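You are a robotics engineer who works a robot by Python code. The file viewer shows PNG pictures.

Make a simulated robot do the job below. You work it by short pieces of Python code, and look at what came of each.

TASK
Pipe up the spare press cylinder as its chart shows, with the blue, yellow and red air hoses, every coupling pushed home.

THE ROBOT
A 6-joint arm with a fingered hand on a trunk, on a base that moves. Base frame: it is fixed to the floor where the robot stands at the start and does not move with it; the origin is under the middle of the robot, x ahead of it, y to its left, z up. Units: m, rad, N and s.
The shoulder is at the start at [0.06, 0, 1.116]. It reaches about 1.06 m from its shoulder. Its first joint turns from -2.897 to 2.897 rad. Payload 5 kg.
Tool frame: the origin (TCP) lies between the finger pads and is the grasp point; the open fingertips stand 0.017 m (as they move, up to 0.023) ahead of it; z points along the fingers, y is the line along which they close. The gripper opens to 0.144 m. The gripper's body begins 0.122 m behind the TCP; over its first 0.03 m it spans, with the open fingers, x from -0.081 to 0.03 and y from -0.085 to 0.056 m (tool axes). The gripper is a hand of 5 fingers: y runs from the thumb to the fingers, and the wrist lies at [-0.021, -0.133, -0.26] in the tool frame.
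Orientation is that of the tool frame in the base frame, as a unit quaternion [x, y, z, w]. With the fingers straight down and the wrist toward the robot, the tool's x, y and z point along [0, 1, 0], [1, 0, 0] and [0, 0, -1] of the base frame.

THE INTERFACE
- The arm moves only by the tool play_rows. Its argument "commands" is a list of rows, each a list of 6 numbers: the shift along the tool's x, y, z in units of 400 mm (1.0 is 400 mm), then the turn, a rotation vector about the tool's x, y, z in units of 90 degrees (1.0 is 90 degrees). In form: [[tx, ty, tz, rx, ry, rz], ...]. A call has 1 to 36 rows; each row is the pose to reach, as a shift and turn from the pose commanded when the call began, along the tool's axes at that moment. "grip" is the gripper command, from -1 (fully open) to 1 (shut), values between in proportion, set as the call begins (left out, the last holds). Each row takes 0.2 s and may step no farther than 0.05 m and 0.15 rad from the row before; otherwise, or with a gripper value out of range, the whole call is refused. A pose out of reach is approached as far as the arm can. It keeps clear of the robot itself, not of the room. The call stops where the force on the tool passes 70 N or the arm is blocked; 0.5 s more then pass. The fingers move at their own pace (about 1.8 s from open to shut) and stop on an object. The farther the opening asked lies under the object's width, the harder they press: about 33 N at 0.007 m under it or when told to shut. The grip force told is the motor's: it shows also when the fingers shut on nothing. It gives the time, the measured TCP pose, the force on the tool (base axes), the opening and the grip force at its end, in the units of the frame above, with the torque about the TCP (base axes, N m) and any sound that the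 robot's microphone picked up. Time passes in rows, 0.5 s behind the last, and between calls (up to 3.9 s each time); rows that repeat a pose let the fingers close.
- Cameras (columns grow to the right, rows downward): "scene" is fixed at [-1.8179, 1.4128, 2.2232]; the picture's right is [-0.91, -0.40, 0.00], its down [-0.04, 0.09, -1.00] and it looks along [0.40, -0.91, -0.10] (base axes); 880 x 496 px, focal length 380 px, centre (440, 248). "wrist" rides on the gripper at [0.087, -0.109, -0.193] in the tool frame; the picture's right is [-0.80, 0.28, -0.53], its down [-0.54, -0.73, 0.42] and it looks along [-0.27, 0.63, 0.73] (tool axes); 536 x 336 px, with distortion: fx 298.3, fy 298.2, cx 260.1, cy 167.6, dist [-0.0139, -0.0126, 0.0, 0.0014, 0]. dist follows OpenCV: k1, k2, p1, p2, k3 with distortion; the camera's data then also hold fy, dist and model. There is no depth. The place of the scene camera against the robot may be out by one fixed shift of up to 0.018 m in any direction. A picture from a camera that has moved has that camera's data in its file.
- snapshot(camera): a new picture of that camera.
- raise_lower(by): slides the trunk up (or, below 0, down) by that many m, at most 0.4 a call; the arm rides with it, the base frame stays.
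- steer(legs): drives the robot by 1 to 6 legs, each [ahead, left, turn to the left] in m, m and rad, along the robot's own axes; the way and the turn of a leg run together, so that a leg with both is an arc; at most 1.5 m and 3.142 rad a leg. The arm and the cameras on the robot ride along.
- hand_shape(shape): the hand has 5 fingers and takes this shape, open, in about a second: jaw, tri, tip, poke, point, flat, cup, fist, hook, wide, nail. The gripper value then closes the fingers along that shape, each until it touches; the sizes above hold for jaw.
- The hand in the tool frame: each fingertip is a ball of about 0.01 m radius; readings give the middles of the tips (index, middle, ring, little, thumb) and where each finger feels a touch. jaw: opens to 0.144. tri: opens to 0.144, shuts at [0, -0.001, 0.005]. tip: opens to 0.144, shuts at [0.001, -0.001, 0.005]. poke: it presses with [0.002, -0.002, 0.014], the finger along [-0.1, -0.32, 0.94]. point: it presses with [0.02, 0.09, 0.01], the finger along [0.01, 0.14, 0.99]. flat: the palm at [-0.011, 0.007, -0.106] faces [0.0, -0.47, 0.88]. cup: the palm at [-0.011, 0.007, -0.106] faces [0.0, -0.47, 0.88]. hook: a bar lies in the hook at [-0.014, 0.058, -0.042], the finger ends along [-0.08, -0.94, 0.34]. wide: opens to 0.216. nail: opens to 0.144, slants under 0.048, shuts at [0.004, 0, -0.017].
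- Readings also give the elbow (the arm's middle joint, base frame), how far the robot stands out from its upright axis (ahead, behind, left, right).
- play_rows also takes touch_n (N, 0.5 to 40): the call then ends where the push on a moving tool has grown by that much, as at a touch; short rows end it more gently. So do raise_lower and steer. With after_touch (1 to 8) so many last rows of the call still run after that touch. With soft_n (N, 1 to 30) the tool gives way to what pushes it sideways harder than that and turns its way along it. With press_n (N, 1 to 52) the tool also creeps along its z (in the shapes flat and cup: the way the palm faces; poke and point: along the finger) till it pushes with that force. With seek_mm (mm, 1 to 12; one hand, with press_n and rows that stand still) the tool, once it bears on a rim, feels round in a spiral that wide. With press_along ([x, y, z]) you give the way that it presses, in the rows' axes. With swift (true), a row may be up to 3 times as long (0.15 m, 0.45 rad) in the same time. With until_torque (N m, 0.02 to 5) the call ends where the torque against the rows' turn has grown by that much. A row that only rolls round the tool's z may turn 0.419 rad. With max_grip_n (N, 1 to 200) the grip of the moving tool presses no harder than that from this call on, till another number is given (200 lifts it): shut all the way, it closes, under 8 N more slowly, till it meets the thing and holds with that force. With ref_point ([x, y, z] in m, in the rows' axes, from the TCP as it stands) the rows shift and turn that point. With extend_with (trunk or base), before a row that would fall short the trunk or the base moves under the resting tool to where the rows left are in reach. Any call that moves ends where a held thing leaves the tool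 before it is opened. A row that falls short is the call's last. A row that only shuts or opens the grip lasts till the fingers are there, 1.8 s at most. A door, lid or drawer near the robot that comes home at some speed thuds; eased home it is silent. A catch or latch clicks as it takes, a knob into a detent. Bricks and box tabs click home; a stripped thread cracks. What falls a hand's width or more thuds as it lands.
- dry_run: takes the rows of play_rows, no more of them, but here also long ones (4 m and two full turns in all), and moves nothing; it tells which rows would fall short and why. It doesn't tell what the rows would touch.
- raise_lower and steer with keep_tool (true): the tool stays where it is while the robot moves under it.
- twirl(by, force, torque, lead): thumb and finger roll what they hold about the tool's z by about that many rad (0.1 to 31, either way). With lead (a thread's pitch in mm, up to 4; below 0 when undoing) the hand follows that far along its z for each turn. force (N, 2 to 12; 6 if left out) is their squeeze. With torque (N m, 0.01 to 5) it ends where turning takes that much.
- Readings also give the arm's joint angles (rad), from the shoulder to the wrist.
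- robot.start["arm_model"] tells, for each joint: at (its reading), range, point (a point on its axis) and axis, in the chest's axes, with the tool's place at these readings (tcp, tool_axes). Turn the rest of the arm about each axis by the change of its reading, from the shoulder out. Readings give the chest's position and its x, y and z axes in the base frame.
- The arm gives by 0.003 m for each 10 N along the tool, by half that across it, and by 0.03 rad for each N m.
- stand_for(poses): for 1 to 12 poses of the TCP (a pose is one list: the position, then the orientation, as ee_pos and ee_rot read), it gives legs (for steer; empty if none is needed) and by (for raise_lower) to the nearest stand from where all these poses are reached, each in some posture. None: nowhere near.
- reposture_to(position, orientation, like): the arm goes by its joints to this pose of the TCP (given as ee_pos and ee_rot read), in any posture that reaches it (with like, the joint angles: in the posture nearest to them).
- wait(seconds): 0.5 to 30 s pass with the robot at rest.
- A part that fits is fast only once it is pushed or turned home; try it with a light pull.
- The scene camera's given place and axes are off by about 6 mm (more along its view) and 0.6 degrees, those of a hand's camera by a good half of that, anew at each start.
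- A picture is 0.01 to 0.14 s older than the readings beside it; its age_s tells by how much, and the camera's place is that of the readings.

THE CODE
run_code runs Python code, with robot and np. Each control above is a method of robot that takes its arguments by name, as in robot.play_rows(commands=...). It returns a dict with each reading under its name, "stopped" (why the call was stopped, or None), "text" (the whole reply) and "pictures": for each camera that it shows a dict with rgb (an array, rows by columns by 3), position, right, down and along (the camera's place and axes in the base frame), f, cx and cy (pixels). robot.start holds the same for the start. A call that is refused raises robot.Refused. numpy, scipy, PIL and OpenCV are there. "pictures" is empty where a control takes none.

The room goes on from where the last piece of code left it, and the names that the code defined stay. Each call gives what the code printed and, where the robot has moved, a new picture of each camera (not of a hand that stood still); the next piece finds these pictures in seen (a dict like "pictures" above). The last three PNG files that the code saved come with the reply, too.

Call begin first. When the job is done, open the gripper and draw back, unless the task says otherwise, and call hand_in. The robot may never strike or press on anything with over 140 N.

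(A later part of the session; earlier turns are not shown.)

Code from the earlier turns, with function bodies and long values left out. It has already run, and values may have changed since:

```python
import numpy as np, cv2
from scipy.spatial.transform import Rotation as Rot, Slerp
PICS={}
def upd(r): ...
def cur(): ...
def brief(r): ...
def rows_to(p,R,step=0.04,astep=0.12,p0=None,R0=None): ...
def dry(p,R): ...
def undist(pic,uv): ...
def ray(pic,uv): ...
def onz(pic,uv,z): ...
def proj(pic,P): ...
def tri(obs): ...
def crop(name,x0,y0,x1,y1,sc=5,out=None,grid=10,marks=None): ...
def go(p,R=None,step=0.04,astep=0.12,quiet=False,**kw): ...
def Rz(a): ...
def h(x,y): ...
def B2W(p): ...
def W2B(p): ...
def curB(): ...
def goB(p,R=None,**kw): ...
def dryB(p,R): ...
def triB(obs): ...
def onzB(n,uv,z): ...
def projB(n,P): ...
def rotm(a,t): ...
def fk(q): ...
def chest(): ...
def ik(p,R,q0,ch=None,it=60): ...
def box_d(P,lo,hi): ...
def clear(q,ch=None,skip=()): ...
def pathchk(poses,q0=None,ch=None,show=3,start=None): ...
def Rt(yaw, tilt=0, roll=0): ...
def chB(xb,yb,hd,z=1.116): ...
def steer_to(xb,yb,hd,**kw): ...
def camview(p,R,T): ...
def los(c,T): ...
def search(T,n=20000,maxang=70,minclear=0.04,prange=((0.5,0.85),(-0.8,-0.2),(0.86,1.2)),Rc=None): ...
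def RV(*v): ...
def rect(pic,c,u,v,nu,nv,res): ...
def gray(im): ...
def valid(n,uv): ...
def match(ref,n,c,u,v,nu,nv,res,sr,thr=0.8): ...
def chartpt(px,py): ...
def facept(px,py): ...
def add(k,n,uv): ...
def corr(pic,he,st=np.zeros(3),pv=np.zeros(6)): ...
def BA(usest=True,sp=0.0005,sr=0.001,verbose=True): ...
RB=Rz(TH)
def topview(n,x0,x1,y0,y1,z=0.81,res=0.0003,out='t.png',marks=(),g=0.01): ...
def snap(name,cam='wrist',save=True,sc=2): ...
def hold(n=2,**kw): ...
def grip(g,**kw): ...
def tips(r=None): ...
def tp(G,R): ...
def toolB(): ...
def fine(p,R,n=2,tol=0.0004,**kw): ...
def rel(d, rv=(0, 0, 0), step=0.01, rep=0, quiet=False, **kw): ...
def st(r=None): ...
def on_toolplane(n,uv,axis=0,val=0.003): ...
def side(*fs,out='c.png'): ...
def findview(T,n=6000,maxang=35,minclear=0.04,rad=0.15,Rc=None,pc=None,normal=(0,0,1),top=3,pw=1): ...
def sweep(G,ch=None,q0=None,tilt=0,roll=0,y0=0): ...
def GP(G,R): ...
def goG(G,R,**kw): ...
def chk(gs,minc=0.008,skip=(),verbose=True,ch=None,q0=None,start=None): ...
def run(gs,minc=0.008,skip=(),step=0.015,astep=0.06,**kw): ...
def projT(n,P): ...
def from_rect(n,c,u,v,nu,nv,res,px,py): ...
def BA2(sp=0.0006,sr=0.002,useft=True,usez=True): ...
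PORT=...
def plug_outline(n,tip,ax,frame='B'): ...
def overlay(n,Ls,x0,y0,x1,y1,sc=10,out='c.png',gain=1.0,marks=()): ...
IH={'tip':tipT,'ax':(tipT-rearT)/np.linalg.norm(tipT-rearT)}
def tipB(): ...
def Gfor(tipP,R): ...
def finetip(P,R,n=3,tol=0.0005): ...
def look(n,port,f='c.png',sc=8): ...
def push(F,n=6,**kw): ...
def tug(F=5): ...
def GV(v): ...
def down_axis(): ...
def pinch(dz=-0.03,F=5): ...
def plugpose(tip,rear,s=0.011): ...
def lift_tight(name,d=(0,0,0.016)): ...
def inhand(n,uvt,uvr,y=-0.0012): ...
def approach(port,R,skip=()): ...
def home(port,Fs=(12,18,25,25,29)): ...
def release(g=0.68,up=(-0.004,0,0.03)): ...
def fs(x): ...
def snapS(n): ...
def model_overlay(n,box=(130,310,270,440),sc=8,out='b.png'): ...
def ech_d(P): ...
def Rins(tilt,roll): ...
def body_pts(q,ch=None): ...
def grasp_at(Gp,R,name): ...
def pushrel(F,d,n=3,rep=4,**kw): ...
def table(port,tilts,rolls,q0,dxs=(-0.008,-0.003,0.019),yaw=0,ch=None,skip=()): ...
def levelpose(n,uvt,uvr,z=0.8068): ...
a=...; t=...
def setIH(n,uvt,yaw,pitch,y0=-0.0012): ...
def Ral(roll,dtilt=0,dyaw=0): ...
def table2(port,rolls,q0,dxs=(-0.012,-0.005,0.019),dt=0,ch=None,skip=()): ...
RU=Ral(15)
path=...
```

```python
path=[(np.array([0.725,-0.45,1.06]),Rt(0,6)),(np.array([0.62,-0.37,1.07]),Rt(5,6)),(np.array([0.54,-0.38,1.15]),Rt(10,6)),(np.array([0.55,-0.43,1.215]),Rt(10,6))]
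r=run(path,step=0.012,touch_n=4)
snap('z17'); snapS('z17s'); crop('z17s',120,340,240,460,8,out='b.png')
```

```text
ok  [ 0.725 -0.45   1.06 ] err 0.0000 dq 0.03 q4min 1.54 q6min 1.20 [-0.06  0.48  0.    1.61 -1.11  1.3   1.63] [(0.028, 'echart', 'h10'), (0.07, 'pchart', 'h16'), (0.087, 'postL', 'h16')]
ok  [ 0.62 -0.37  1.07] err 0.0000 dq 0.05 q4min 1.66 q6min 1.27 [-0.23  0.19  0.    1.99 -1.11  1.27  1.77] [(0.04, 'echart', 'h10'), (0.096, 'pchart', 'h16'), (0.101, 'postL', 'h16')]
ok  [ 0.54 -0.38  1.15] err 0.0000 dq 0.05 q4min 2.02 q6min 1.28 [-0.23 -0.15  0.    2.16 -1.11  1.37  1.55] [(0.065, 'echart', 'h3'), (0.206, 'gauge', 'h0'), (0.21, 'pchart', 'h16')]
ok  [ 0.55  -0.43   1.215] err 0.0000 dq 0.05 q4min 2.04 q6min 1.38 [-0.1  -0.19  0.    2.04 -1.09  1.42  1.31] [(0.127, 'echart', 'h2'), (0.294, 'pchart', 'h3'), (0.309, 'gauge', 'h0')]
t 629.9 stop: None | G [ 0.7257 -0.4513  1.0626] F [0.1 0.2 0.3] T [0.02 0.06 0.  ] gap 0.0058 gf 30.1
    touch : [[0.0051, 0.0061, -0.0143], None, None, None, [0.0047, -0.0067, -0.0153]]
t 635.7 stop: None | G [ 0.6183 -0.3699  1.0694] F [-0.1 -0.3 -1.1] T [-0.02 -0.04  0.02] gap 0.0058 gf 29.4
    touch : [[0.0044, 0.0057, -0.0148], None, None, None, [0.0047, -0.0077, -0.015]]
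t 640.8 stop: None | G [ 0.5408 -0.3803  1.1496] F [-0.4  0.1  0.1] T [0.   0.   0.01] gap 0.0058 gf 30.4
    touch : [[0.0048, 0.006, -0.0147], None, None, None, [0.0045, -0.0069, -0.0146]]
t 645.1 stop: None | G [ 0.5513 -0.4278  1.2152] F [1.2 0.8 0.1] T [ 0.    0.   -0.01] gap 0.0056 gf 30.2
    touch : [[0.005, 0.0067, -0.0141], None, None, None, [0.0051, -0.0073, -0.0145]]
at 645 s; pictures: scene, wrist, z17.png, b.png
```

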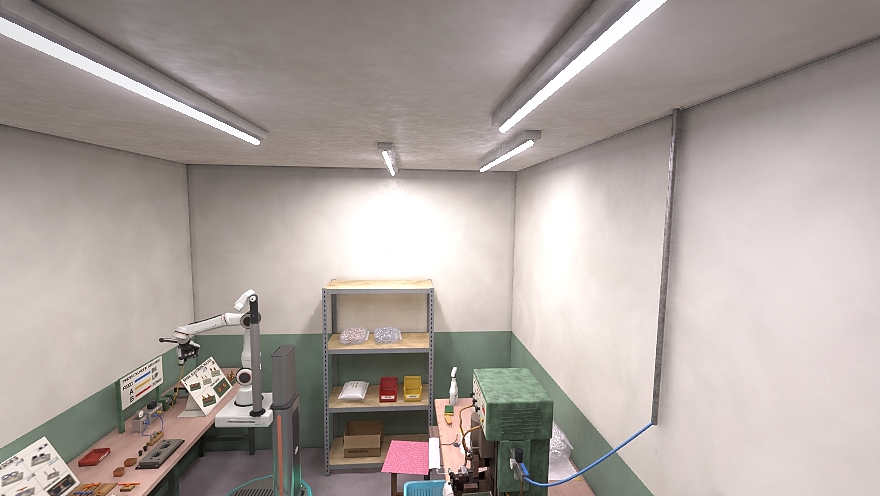

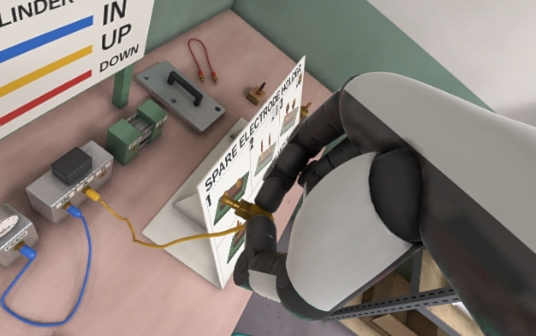

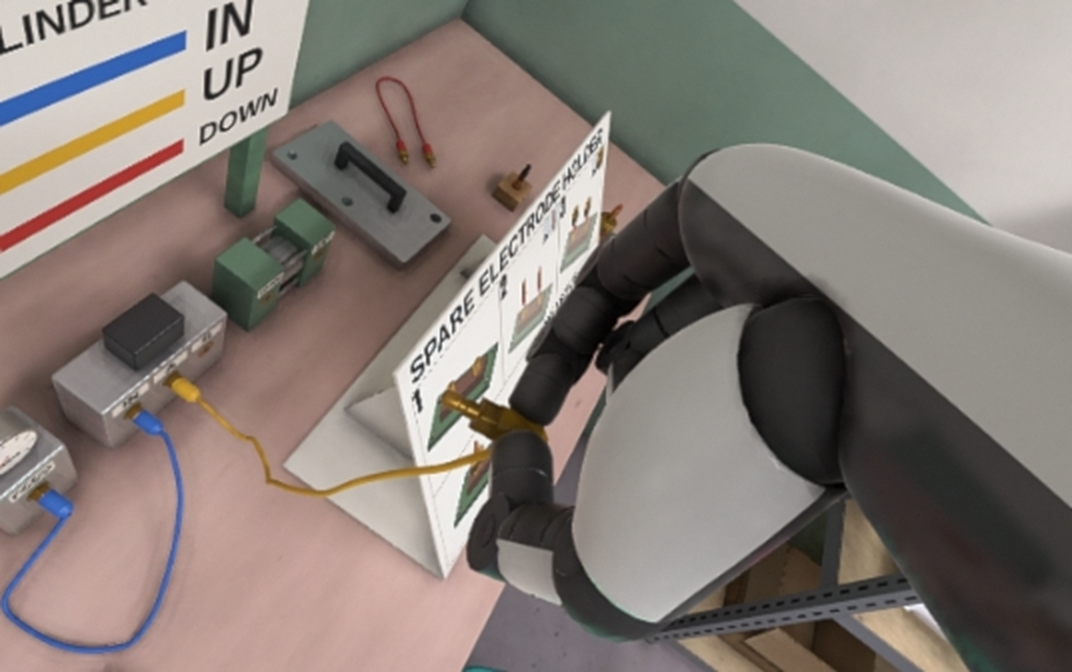

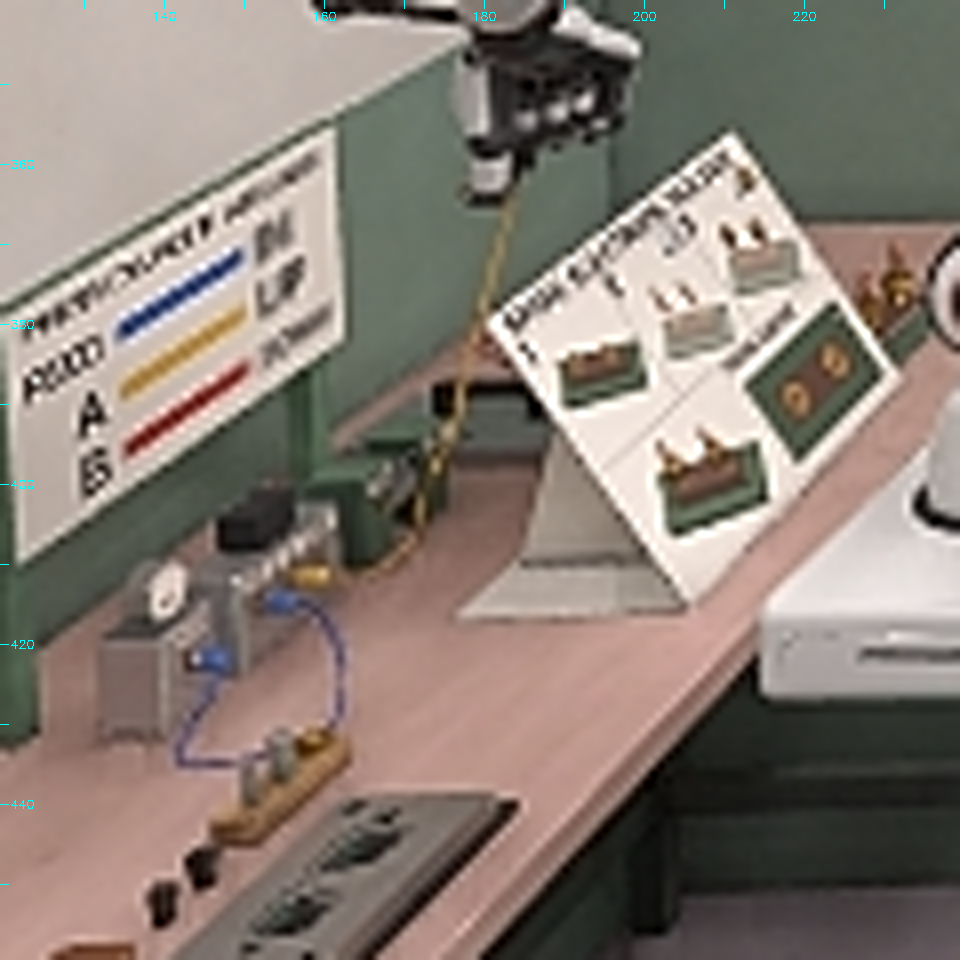

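```python
path=[(np.array([0.63,-0.51,1.225]),Rt(5,6)),(np.array([0.665,-0.63,1.20]),Rt(0,6,5)),(np.array([0.71,-0.72,1.15]),Rt(-2,5,8)),(np.array([0.728,-0.74,1.06]),Rt(-2,4,10)),(np.array([0.73,-0.72,0.97]),Rt(-2,4,12))]
r=run(path,step=0.012,touch_n=4)
snap('z18'); snapS('z18s'); crop('z18s',120,340,240,460,8,out='b.png')
```

```text
ok  [ 0.63  -0.51   1.225] err 0.0000 dq 0.05 q4min 1.74 q6min 1.39 [ 0.08  0.07  0.    1.74 -1.06  1.39  1.23] [(0.142, 'echart', 'h0'), (0.226, 'pchart', 'h2'), (0.249, 'postR', 'h3')]
ok  [ 0.665 -0.63   1.2  ] err 0.0000 dq 0.04 q4min 1.50 q6min 1.32 [ 0.32  0.29  0.    1.5  -0.92  1.32  1.07] [(0.127, 'echart', 'h0'), (0.189, 'pchart', 'h2'), (0.192, 'postR', 'h2')]
ok  [ 0.71 -0.72  1.15] err 0.0000 dq 0.06 q4min 1.18 q6min 1.30 [ 0.44  0.58  0.    1.18 -0.84  1.33  0.95] [(0.108, 'echart', 'h9'), (0.142, 'pchart', 'h6'), (0.145, 'postR', 'h6')]
ok  [ 0.728 -0.74   1.06 ] err 0.0000 dq 0.03 q4min 1.14 q6min 1.22 [ 0.46  0.74  0.    1.14 -0.79  1.22  0.99] [(0.036, 'echart', 'h10'), (0.087, 'pchart', 'h16'), (0.089, 'postR', 'h16')]
ok  [ 0.73 -0.72  0.97] err 0.0000 dq 0.03 q4min 1.16 q6min 1.05 [ 0.45  0.82  0.    1.23 -0.75  1.05  1.13] [(0.011, 'echart', 'h11'), (0.04, 'pchart', 'h16'), (0.044, 'postR', 'h16')]
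t 650.9 stop: None | G [ 0.6295 -0.5135  1.2255] F [-0.   1.3  0.4] T [0.01 0.   0.02] gap 0.0047 gf 29.6
    touch : [[0.0048, 0.0062, -0.014], None, None, None, [0.0045, -0.0059, -0.0144]]
t 656.3 stop: None | G [ 0.6638 -0.6292  1.1978] F [1.  1.4 0.4] T [ 0.05  0.01 -0.01] gap 0.0047 gf 30.2
    touch : [[0.0036, 0.0052, -0.0132], None, None, None, [0.0041, -0.0063, -0.0152]]
t 661.8 stop: None | G [ 0.7105 -0.7189  1.1512] F [ 0.4 -0.3  0. ] T [-0.02  0.    0.01] gap 0.0046 gf 29.6
    touch : [[0.0034, 0.0064, -0.0126], None, None, None, [0.003, -0.0061, -0.014]]
t 666.0 stop: None | G [ 0.7277 -0.7389  1.0598] F [ 0.7 -0.5 -0.1] T [-0.01  0.06  0.01] gap 0.0046 gf 30.0
    touch : [[0.0026, 0.0067, -0.0131], None, None, None, [0.0023, -0.0057, -0.0142]]
t 670.2 stop: None | G [ 0.7283 -0.72    0.9689] F [-0.8  0.1 -0.7] T [-0.01  0.   -0.01] gap 0.0046 gf 30.5
    touch : [[0.0028, 0.0063, -0.013], None, None, None, [0.0021, -0.0057, -0.0136]]
at 670 s; pictures: scene, wrist, z18.png, b.png
```

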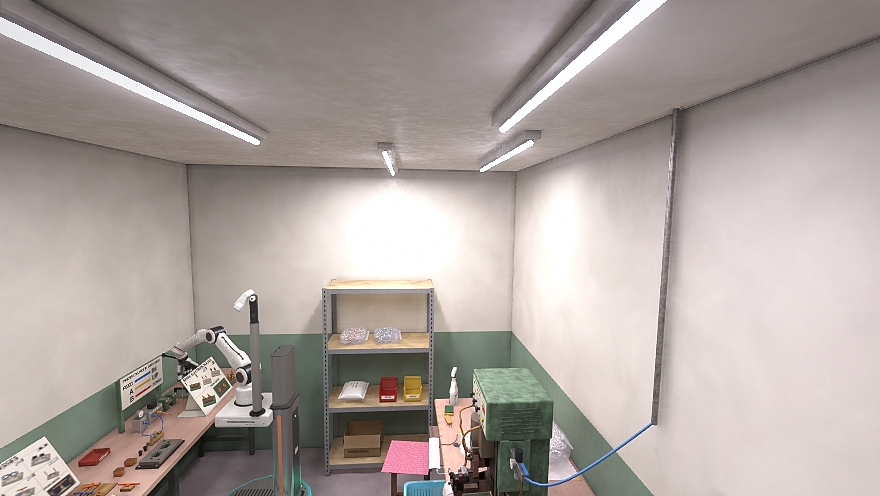

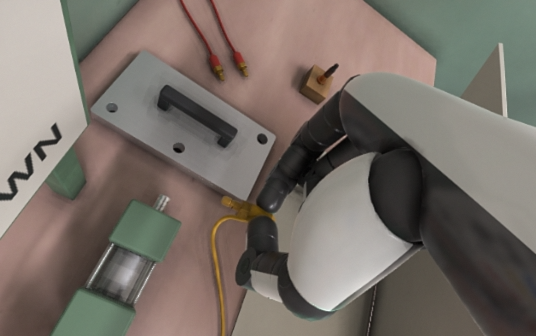

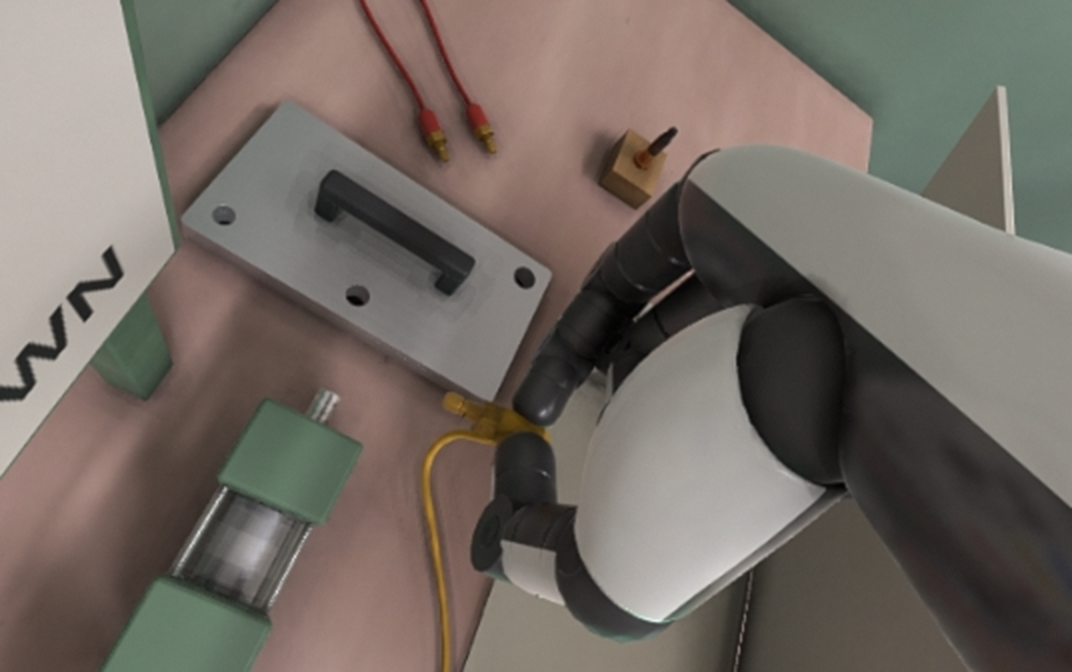

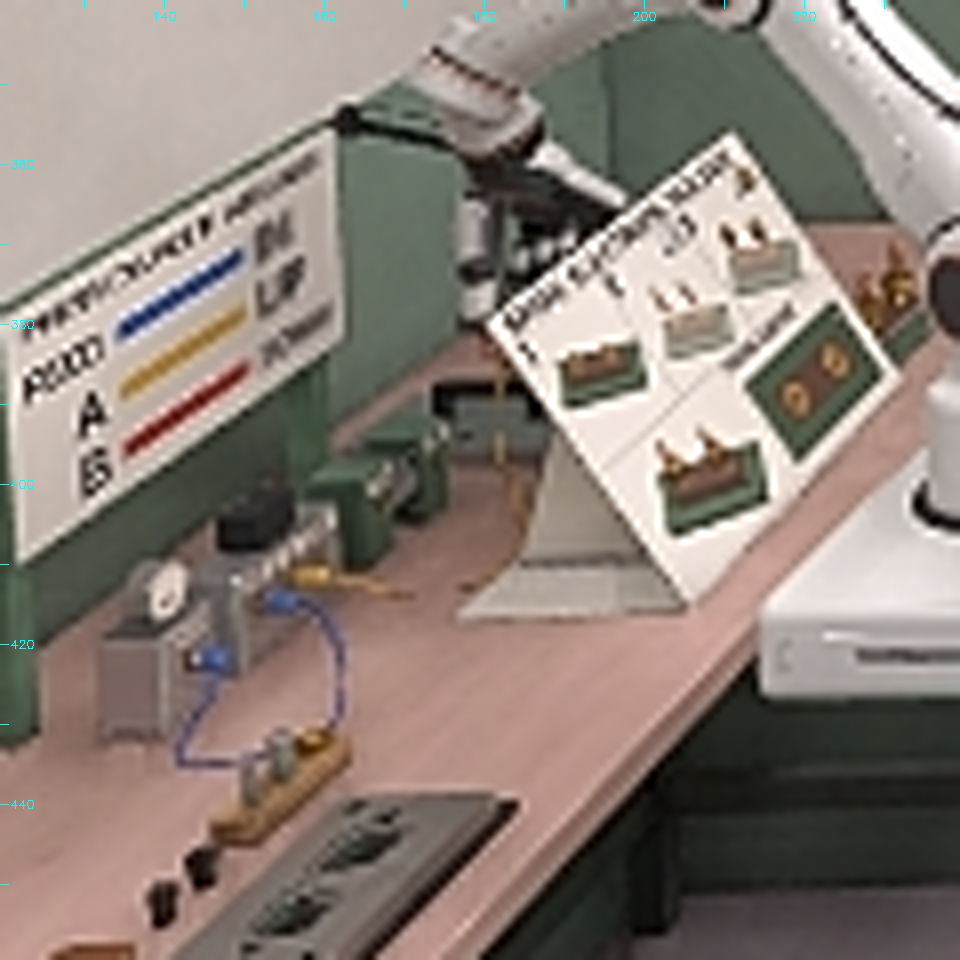

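```python
path=[(np.array([0.728,-0.70,0.92]),Rt(-2,5,14)),(np.array([0.724,-0.689,0.875]),Rt(-2,6,15))]
r=run(path,step=0.008,touch_n=4)
snap('z19');tips()
overlay('z19',plug_outline('z19',IH['tip'],IH['ax'],'T'),212,188,284,236,12,out='b.png',gain=1.8)
overlay('z19',[],212,188,284,236,12,out='a.png',gain=1.8);side('a.png','b.png')
```

```text
ok  [ 0.728 -0.7    0.92 ] err 0.0000 dq 0.04 q4min 1.27 q6min 0.93 [ 0.43  0.84  0.    1.32 -0.72  0.93  1.23] [(0.012, 'echart', 'h13'), (0.039, 'cyl', 'h2'), (0.04, 'pchart', 'h17')]
ok  [ 0.724 -0.689  0.875] err 0.0000 dq 0.04 q4min 1.33 q6min 0.82 [ 0.43  0.88  0.    1.36 -0.7   0.82  1.32] [(0.019, 'echart', 'h13'), (0.033, 'cyl', 'h2'), (0.046, 'pchart', 'h17')]
t 672.7 stop: None | G [ 0.7286 -0.7012  0.9208] F [-0.8  0.3 -0.3] T [ 0.    0.01 -0.01] gap 0.0046 gf 30.2
    touch : [[0.0026, 0.0065, -0.013], None, None, None, [0.0021, -0.0065, -0.014]]
t 675.0 stop: None | G [ 0.724  -0.6891  0.8752] F [-0.3 -0.2 -0.2] T [0.03 0.01 0.02] gap 0.0046 gf 29.2
    touch : [[0.0049, 0.0063, -0.0128], None, None, None, [0.0067, -0.0058, -0.0126]]
gap 0.0046 gf 29.2 index [ 0.0065  0.0112 -0.0161] thumb [ 0.0025 -0.0133 -0.0171] mid [ 0.0045 -0.001  -0.0166] {'touch': [[0.0049, 0.0063, -0.0128], None, None, None, [0.0067, -0.0058, -0.0126]]}
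at 675 s; pictures: scene, wrist, z19.png, c.png
```

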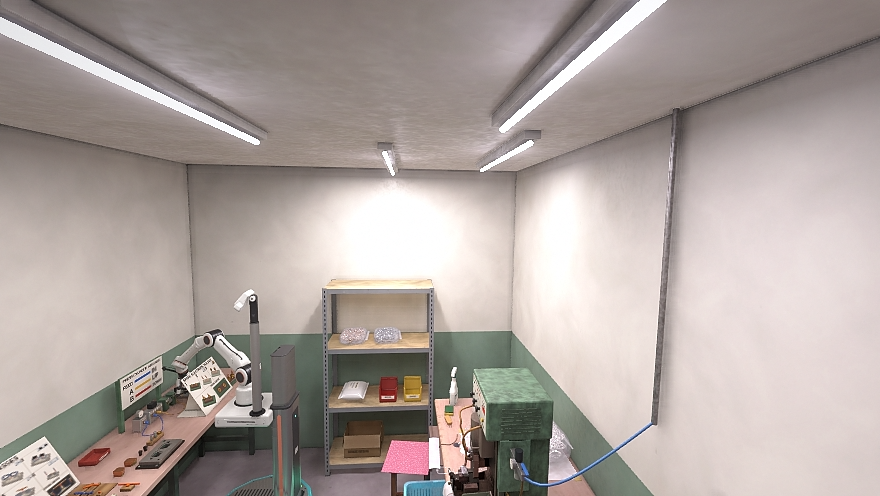

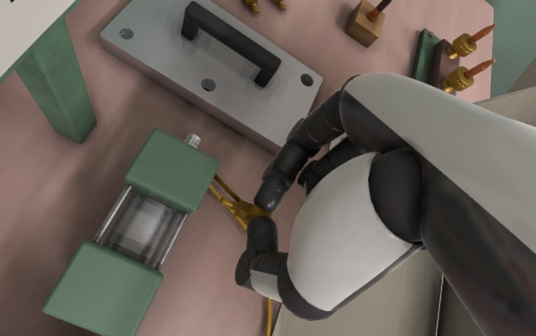

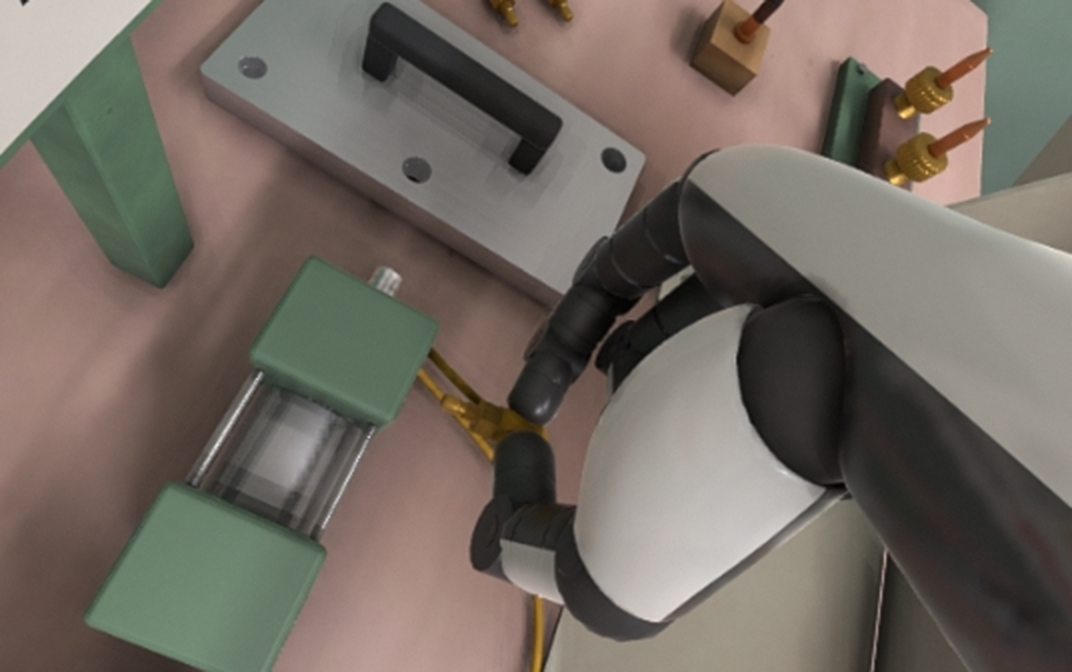

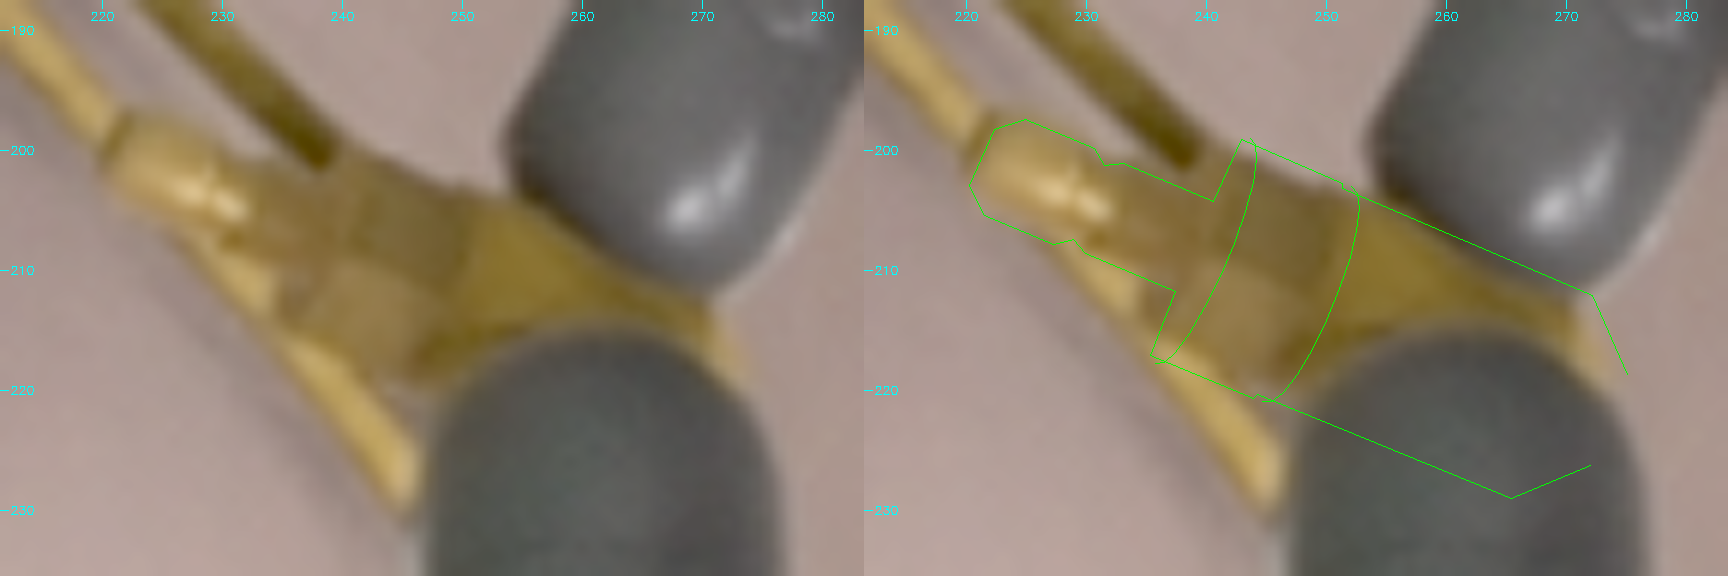

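```python
path=[(np.array([0.728,-0.70,0.93]),Rt(-2,4,12)),(np.array([0.732,-0.68,1.02]),Rt(-2,4,10)),(np.array([0.73,-0.60,1.11]),Rt(-2,4,5)),(np.array([0.725,-0.53,1.14]),Rt(-2,4,2))]
r=run(path,step=0.012,touch_n=4)
snap('z20',save=False); snapS('z20s'); crop('z20s',120,340,240,460,6,out='a.png')
path=[(np.array([0.732,-0.53,1.05]),Rt(-2,4,2)),(np.array([0.732,-0.54,0.97]),Rt(-2,4,4))]
r=run(path,step=0.012,touch_n=4)
snap('z21'); snapS('z21s'); crop('z21s',120,340,240,460,6,out='b.png');side('a.png','b.png')
```

```text
ok  [ 0.728 -0.7    0.93 ] err 0.0000 dq 0.04 q4min 1.31 q6min 0.87 [ 0.42  0.83  0.    1.31 -0.77  0.96  1.25] [(0.013, 'echart', 'h13'), (0.034, 'cyl', 'h2'), (0.04, 'pchart', 'h17')]
ok  [ 0.732 -0.68   1.02 ] err 0.0000 dq 0.03 q4min 1.31 q6min 0.99 [ 0.38  0.7   0.    1.31 -0.82  1.12  1.18] [(0.012, 'echart', 'h11'), (0.039, 'pchart', 'h17'), (0.055, 'cyl', 'h0')]
ok  [ 0.73 -0.6   1.11] err 0.0000 dq 0.03 q4min 1.33 q6min 1.14 [ 0.22  0.52  0.    1.39 -0.96  1.31  1.24] [(0.026, 'echart', 'h10'), (0.063, 'pchart', 'h16'), (0.094, 'postR', 'h16')]
ok  [ 0.725 -0.53   1.14 ] err 0.0000 dq 0.03 q4min 1.40 q6min 1.33 [ 0.09  0.44  0.    1.44 -1.06  1.43  1.32] [(0.087, 'echart', 'h10'), (0.115, 'pchart', 'h4'), (0.119, 'postR', 'h4')]
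t 677.8 stop: None | G [ 0.7281 -0.7005  0.9296] F [ 0.5 -0.7  1.4] T [ 0.02 -0.01 -0.01] gap 0.0046 gf 30.1
    touch : [[0.0051, 0.0062, -0.0134], None, None, None, [0.0058, -0.0062, -0.0128]]
t 682.0 stop: None | G [ 0.7323 -0.6797  1.0208] F [-0.1 -0.2  1.1] T [-0.02  0.   -0.04] gap 0.0046 gf 30.4
    touch : [[0.0052, 0.0056, -0.0133], None, None, None, [0.005, -0.0061, -0.0129]]
t 687.7 stop: None | G [ 0.7293 -0.5999  1.1102] F [ 0.9  0.6 -0.5] T [ 0.01  0.03 -0.02] gap 0.0046 gf 29.8
    touch : [[0.0045, 0.0061, -0.0131], None, None, None, [0.0051, -0.0061, -0.0131]]
t 691.2 stop: None | G [ 0.727  -0.5291  1.1384] F [-0.3  0.1 -0.7] T [ 0.02  0.01 -0.02] gap 0.0046 gf 29.9
    touch : [[0.0055, 0.0056, -0.0127], None, None, None, [0.005, -0.006, -0.0133]]
ok  [ 0.732 -0.53   1.05 ] err 0.0000 dq 0.04 q4min 1.45 q6min 1.26 [ 0.09  0.54  0.    1.52 -1.05  1.26  1.5 ] [(0.036, 'echart', 'h10'), (0.067, 'pchart', 'h16'), (0.099, 'postL', 'h16')]
ok  [ 0.732 -0.54   0.97 ] err 0.0000 dq 0.03 q4min 1.53 q6min 1.10 [ 0.12  0.65  0.    1.55 -1.02  1.1   1.62] [(0.014, 'echart', 'h11'), (0.035, 'pchart', 'h17'), (0.057, 'sol', 'h1')]
t 695.2 stop: None | G [ 0.731  -0.5311  1.0498] F [-0.4 -0.5 -1.2] T [ 0.02 -0.01  0.03] gap 0.0046 gf 29.7
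    touch : [[0.0057, 0.0059, -0.0131], None, None, None, [0.0052, -0.0057, -0.0127]]
t 699.0 stop: None | G [ 0.7325 -0.5389  0.9703] F [0.2 1.4 0.7] T [ 0.01  0.03 -0.03] gap 0.0046 gf 29.8
    touch : [[0.005, 0.0068, -0.0128], None, None, None, [0.0052, -0.0057, -0.0125]]
at 699 s; pictures: scene, wrist, z21.png, c.png
```

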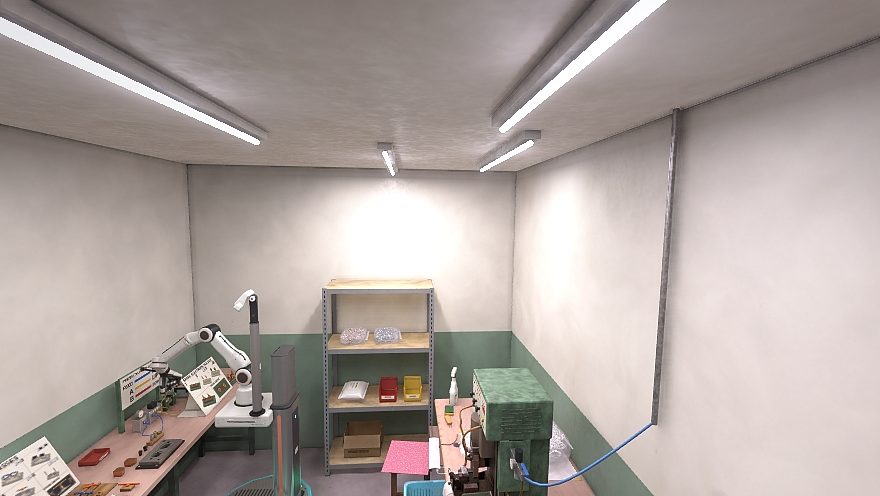

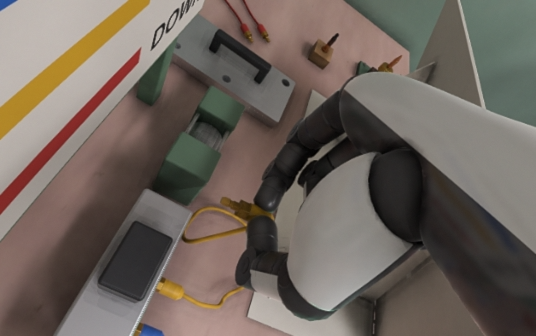

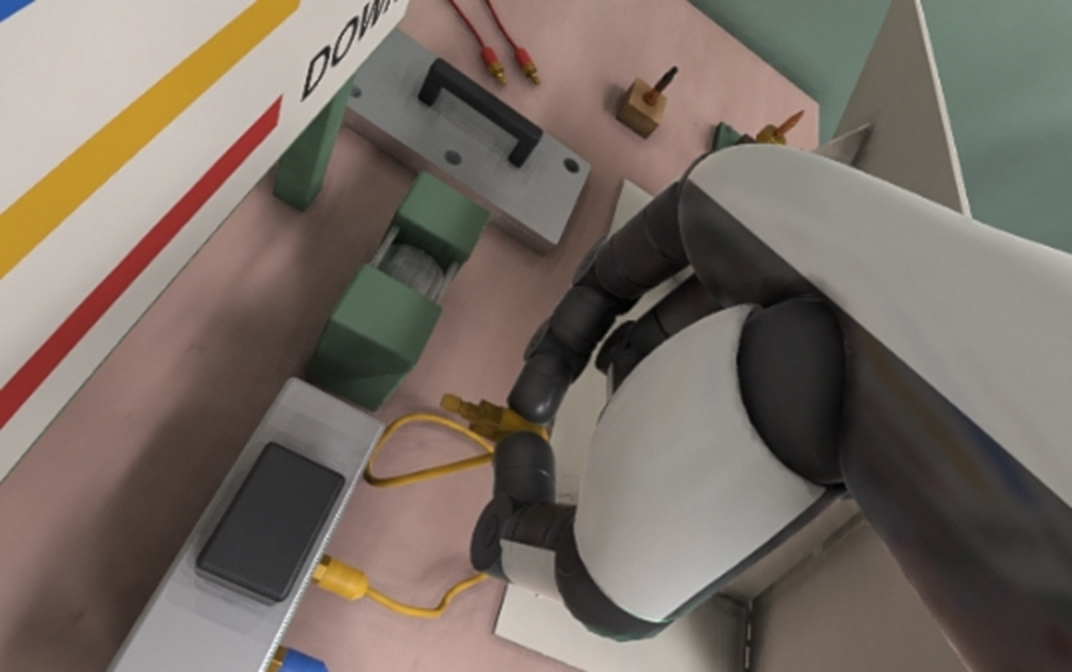

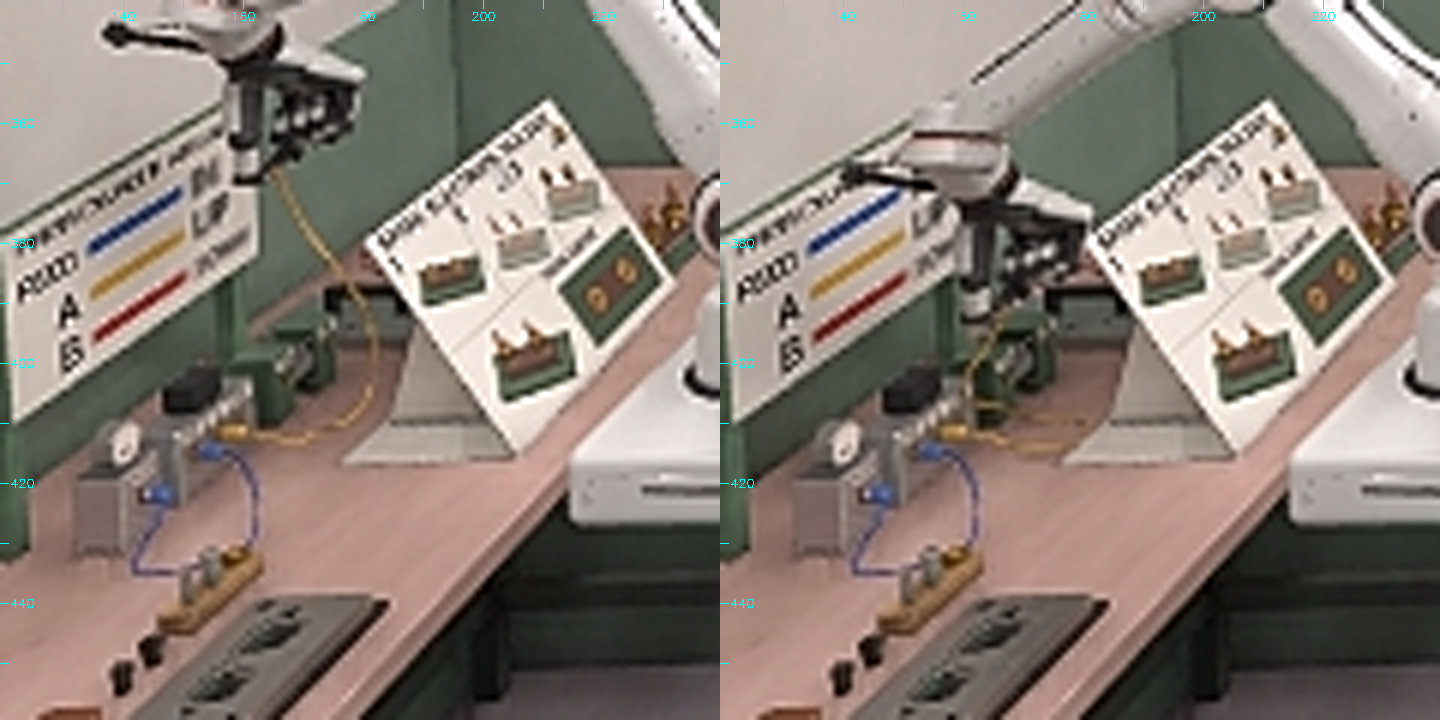

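```python
path=[(np.array([0.732,-0.57,1.08]),Rt(-2,4,4)),(np.array([0.728,-0.68,1.14]),Rt(-2,4,8)),(np.array([0.728,-0.78,1.06]),Rt(-2,4,8)),(np.array([0.728,-0.82,0.98]),Rt(-2,3,8)),(np.array([0.724,-0.84,0.91]),Rt(-2,3,8))]
r=run(path,step=0.012,touch_n=4)
snap('z22'); snapS('z22s'); crop('z22s',120,340,240,460,6,out='a.png')
```

```text
ok  [ 0.732 -0.57   1.08 ] err 0.0000 dq 0.04 q4min 1.45 q6min 1.11 [ 0.17  0.53  0.    1.45 -0.99  1.27  1.36] [(0.014, 'echart', 'h11'), (0.038, 'pchart', 'h16'), (0.07, 'sol', 'h1')]
ok  [ 0.728 -0.68   1.14 ] err 0.0000 dq 0.05 q4min 1.19 q6min 1.28 [ 0.37  0.59  0.    1.19 -0.88  1.36  1.  ] [(0.063, 'echart', 'h10'), (0.102, 'pchart', 'h16'), (0.115, 'postR', 'h4')]
ok  [ 0.728 -0.78   1.06 ] err 0.0000 dq 0.03 q4min 1.06 q6min 1.21 [ 0.5   0.79  0.    1.06 -0.81  1.21  0.96] [(0.037, 'echart', 'h10'), (0.085, 'pchart', 'h16'), (0.087, 'postR', 'h16')]
ok  [ 0.728 -0.82   0.98 ] err 0.0000 dq 0.04 q4min 0.98 q6min 1.12 [ 0.55  0.95  0.    0.98 -0.8   1.12  0.98] [(0.011, 'echart', 'h11'), (0.039, 'pchart', 'h16'), (0.048, 'postR', 'h17')]
ok  [ 0.724 -0.84   0.91 ] err 0.0000 dq 0.03 q4min 0.94 q6min 1.02 [ 0.57  1.07  0.    0.94 -0.8   1.02  1.03] [(0.013, 'echart', 'h11'), (0.038, 'pchart', 'h17'), (0.049, 'postR', 'h17')]
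t 704.0 stop: None | G [ 0.7315 -0.5704  1.0804] F [ 0.8 -0.2  0.1] T [-0.03  0.01 -0.02] gap 0.0046 gf 30.6
    touch : [[0.0053, 0.0063, -0.0127], None, None, None, [0.0045, -0.006, -0.0129]]
t 709.3 stop: None | G [ 0.7286 -0.6822  1.1395] F [ 0.2 -0.5  1. ] T [ 0.02 -0.01  0.02] gap 0.0044 gf 29.5
    touch : [[0.0044, 0.0066, -0.0133], None, None, None, [0.0051, -0.0065, -0.0132]]
t 715.5 stop: None | G [ 0.7272 -0.7792  1.0612] F [0.5 0.4 0.6] T [-0.   -0.02 -0.02] gap 0.0044 gf 30.3
    touch : [[0.0054, 0.0065, -0.0134], None, None, None, [0.0053, -0.0056, -0.0124]]
t 719.5 stop: None | G [ 0.7292 -0.8202  0.9795] F [-0.8 -0.4 -0.6] T [ 0.04  0.03 -0.02] gap 0.0044 gf 30.2
    touch : [[0.0043, 0.0057, -0.0128], None, None, None, [0.0053, -0.0057, -0.0128]]
t 722.8 stop: None | G [ 0.7247 -0.8397  0.9106] F [ 0.4  0.3 -0.6] T [-0.02 -0.01  0.  ] gap 0.0044 gf 30.0
    touch : [[0.0045, 0.0058, -0.0116], None, None, None, [0.0056, -0.0062, -0.0126]]
at 723 s; pictures: scene, wrist, z22.png, a.png
```

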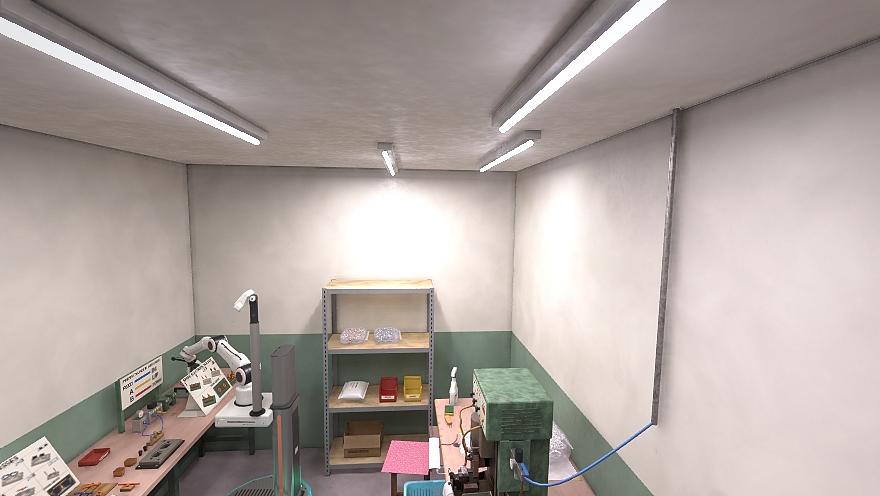

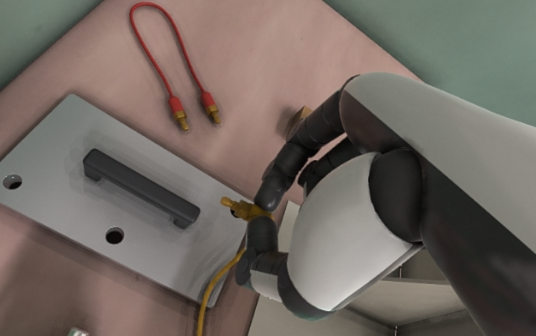

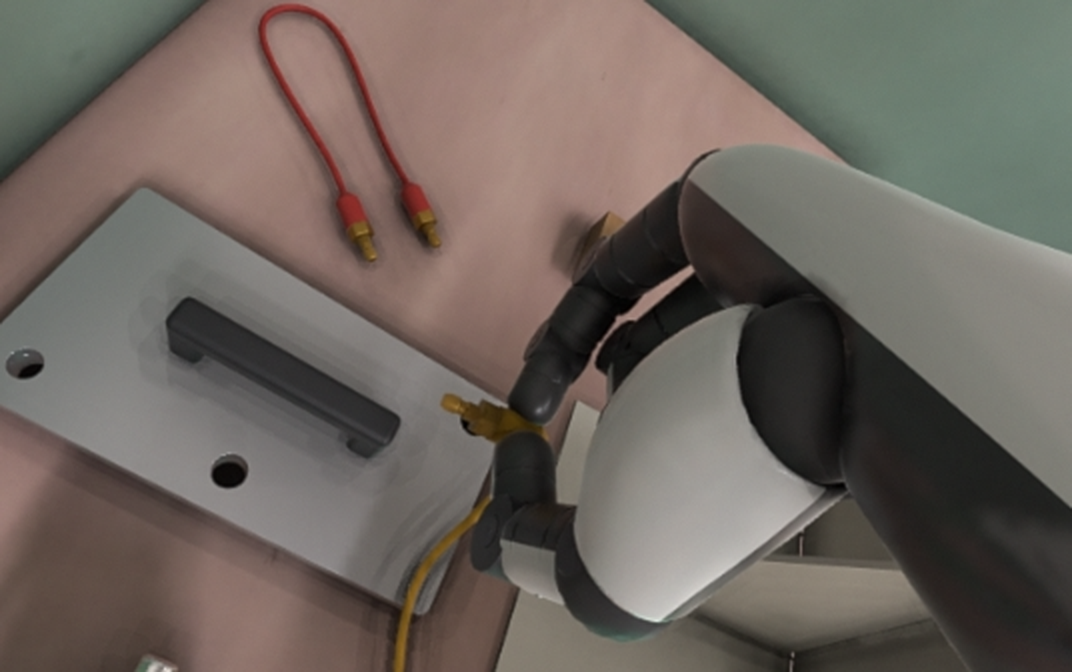

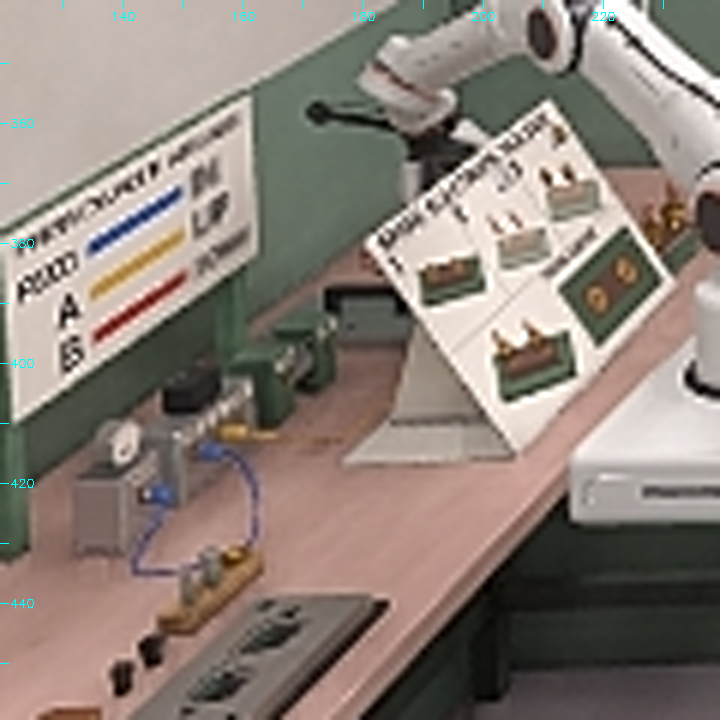

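```python
path=[(np.array([0.745,-0.81,0.918]),Rt(-2,4,8)),(np.array([0.745,-0.74,0.918]),Rt(-2,4,10)),(np.array([0.742,-0.69,0.918]),Rt(-2,5,12))]
r=run(path,step=0.008,touch_n=4)
snap('z23'); snapS('z23s'); crop('z23s',120,340,240,460,6,out='a.png')
```

```text
ok  [ 0.745 -0.81   0.918] err 0.0000 dq 0.03 q4min 0.97 q6min 1.02 [ 0.52  1.04  0.    0.97 -0.81  1.02  1.1 ] [(0.023, 'pchart', 'h17'), (0.026, 'echart', 'h13'), (0.029, 'postR', 'h17')]
ok  [ 0.745 -0.74   0.918] err 0.0000 dq 0.05 q4min 1.03 q6min 0.99 [ 0.45  0.93  0.    1.17 -0.8   0.99  1.21] [(0.023, 'pchart', 'h17'), (0.026, 'postR', 'h17'), (0.028, 'cyl', 'h1')]
ok  [ 0.742 -0.69   0.918] err 0.0000 dq 0.05 q4min 1.21 q6min 0.94 [ 0.4   0.86  0.    1.3  -0.77  0.94  1.29] [(0.025, 'cyl', 'h2'), (0.025, 'pchart', 'h17'), (0.028, 'echart', 'h13')]
t 724.7 stop: None | G [ 0.7444 -0.8096  0.9177] F [-0.4 -0.7  0.1] T [-0.03  0.03  0.01] gap 0.0044 gf 29.9
    touch : [[0.005, 0.0064, -0.0121], None, None, None, [0.0043, -0.0059, -0.0129]]
t 728.0 stop: None | G [ 0.7459 -0.7406  0.9176] F [0.6 0.  0.4] T [ 0.03 -0.01  0.01] gap 0.0044 gf 29.3
    touch : [[0.0047, 0.0063, -0.0125], None, None, None, [0.0047, -0.0059, -0.0128]]
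t 730.5 stop: None | G [ 0.7409 -0.6891  0.9181] F [ 0.3  0.4 -0.9] T [ 0.03 -0.03  0.01] gap 0.0044 gf 29.4
    touch : [[0.0059, 0.0055, -0.0129], None, None, None, [0.0055, -0.0056, -0.0127]]
at 730 s; pictures: scene, wrist, z23.png, a.png
```

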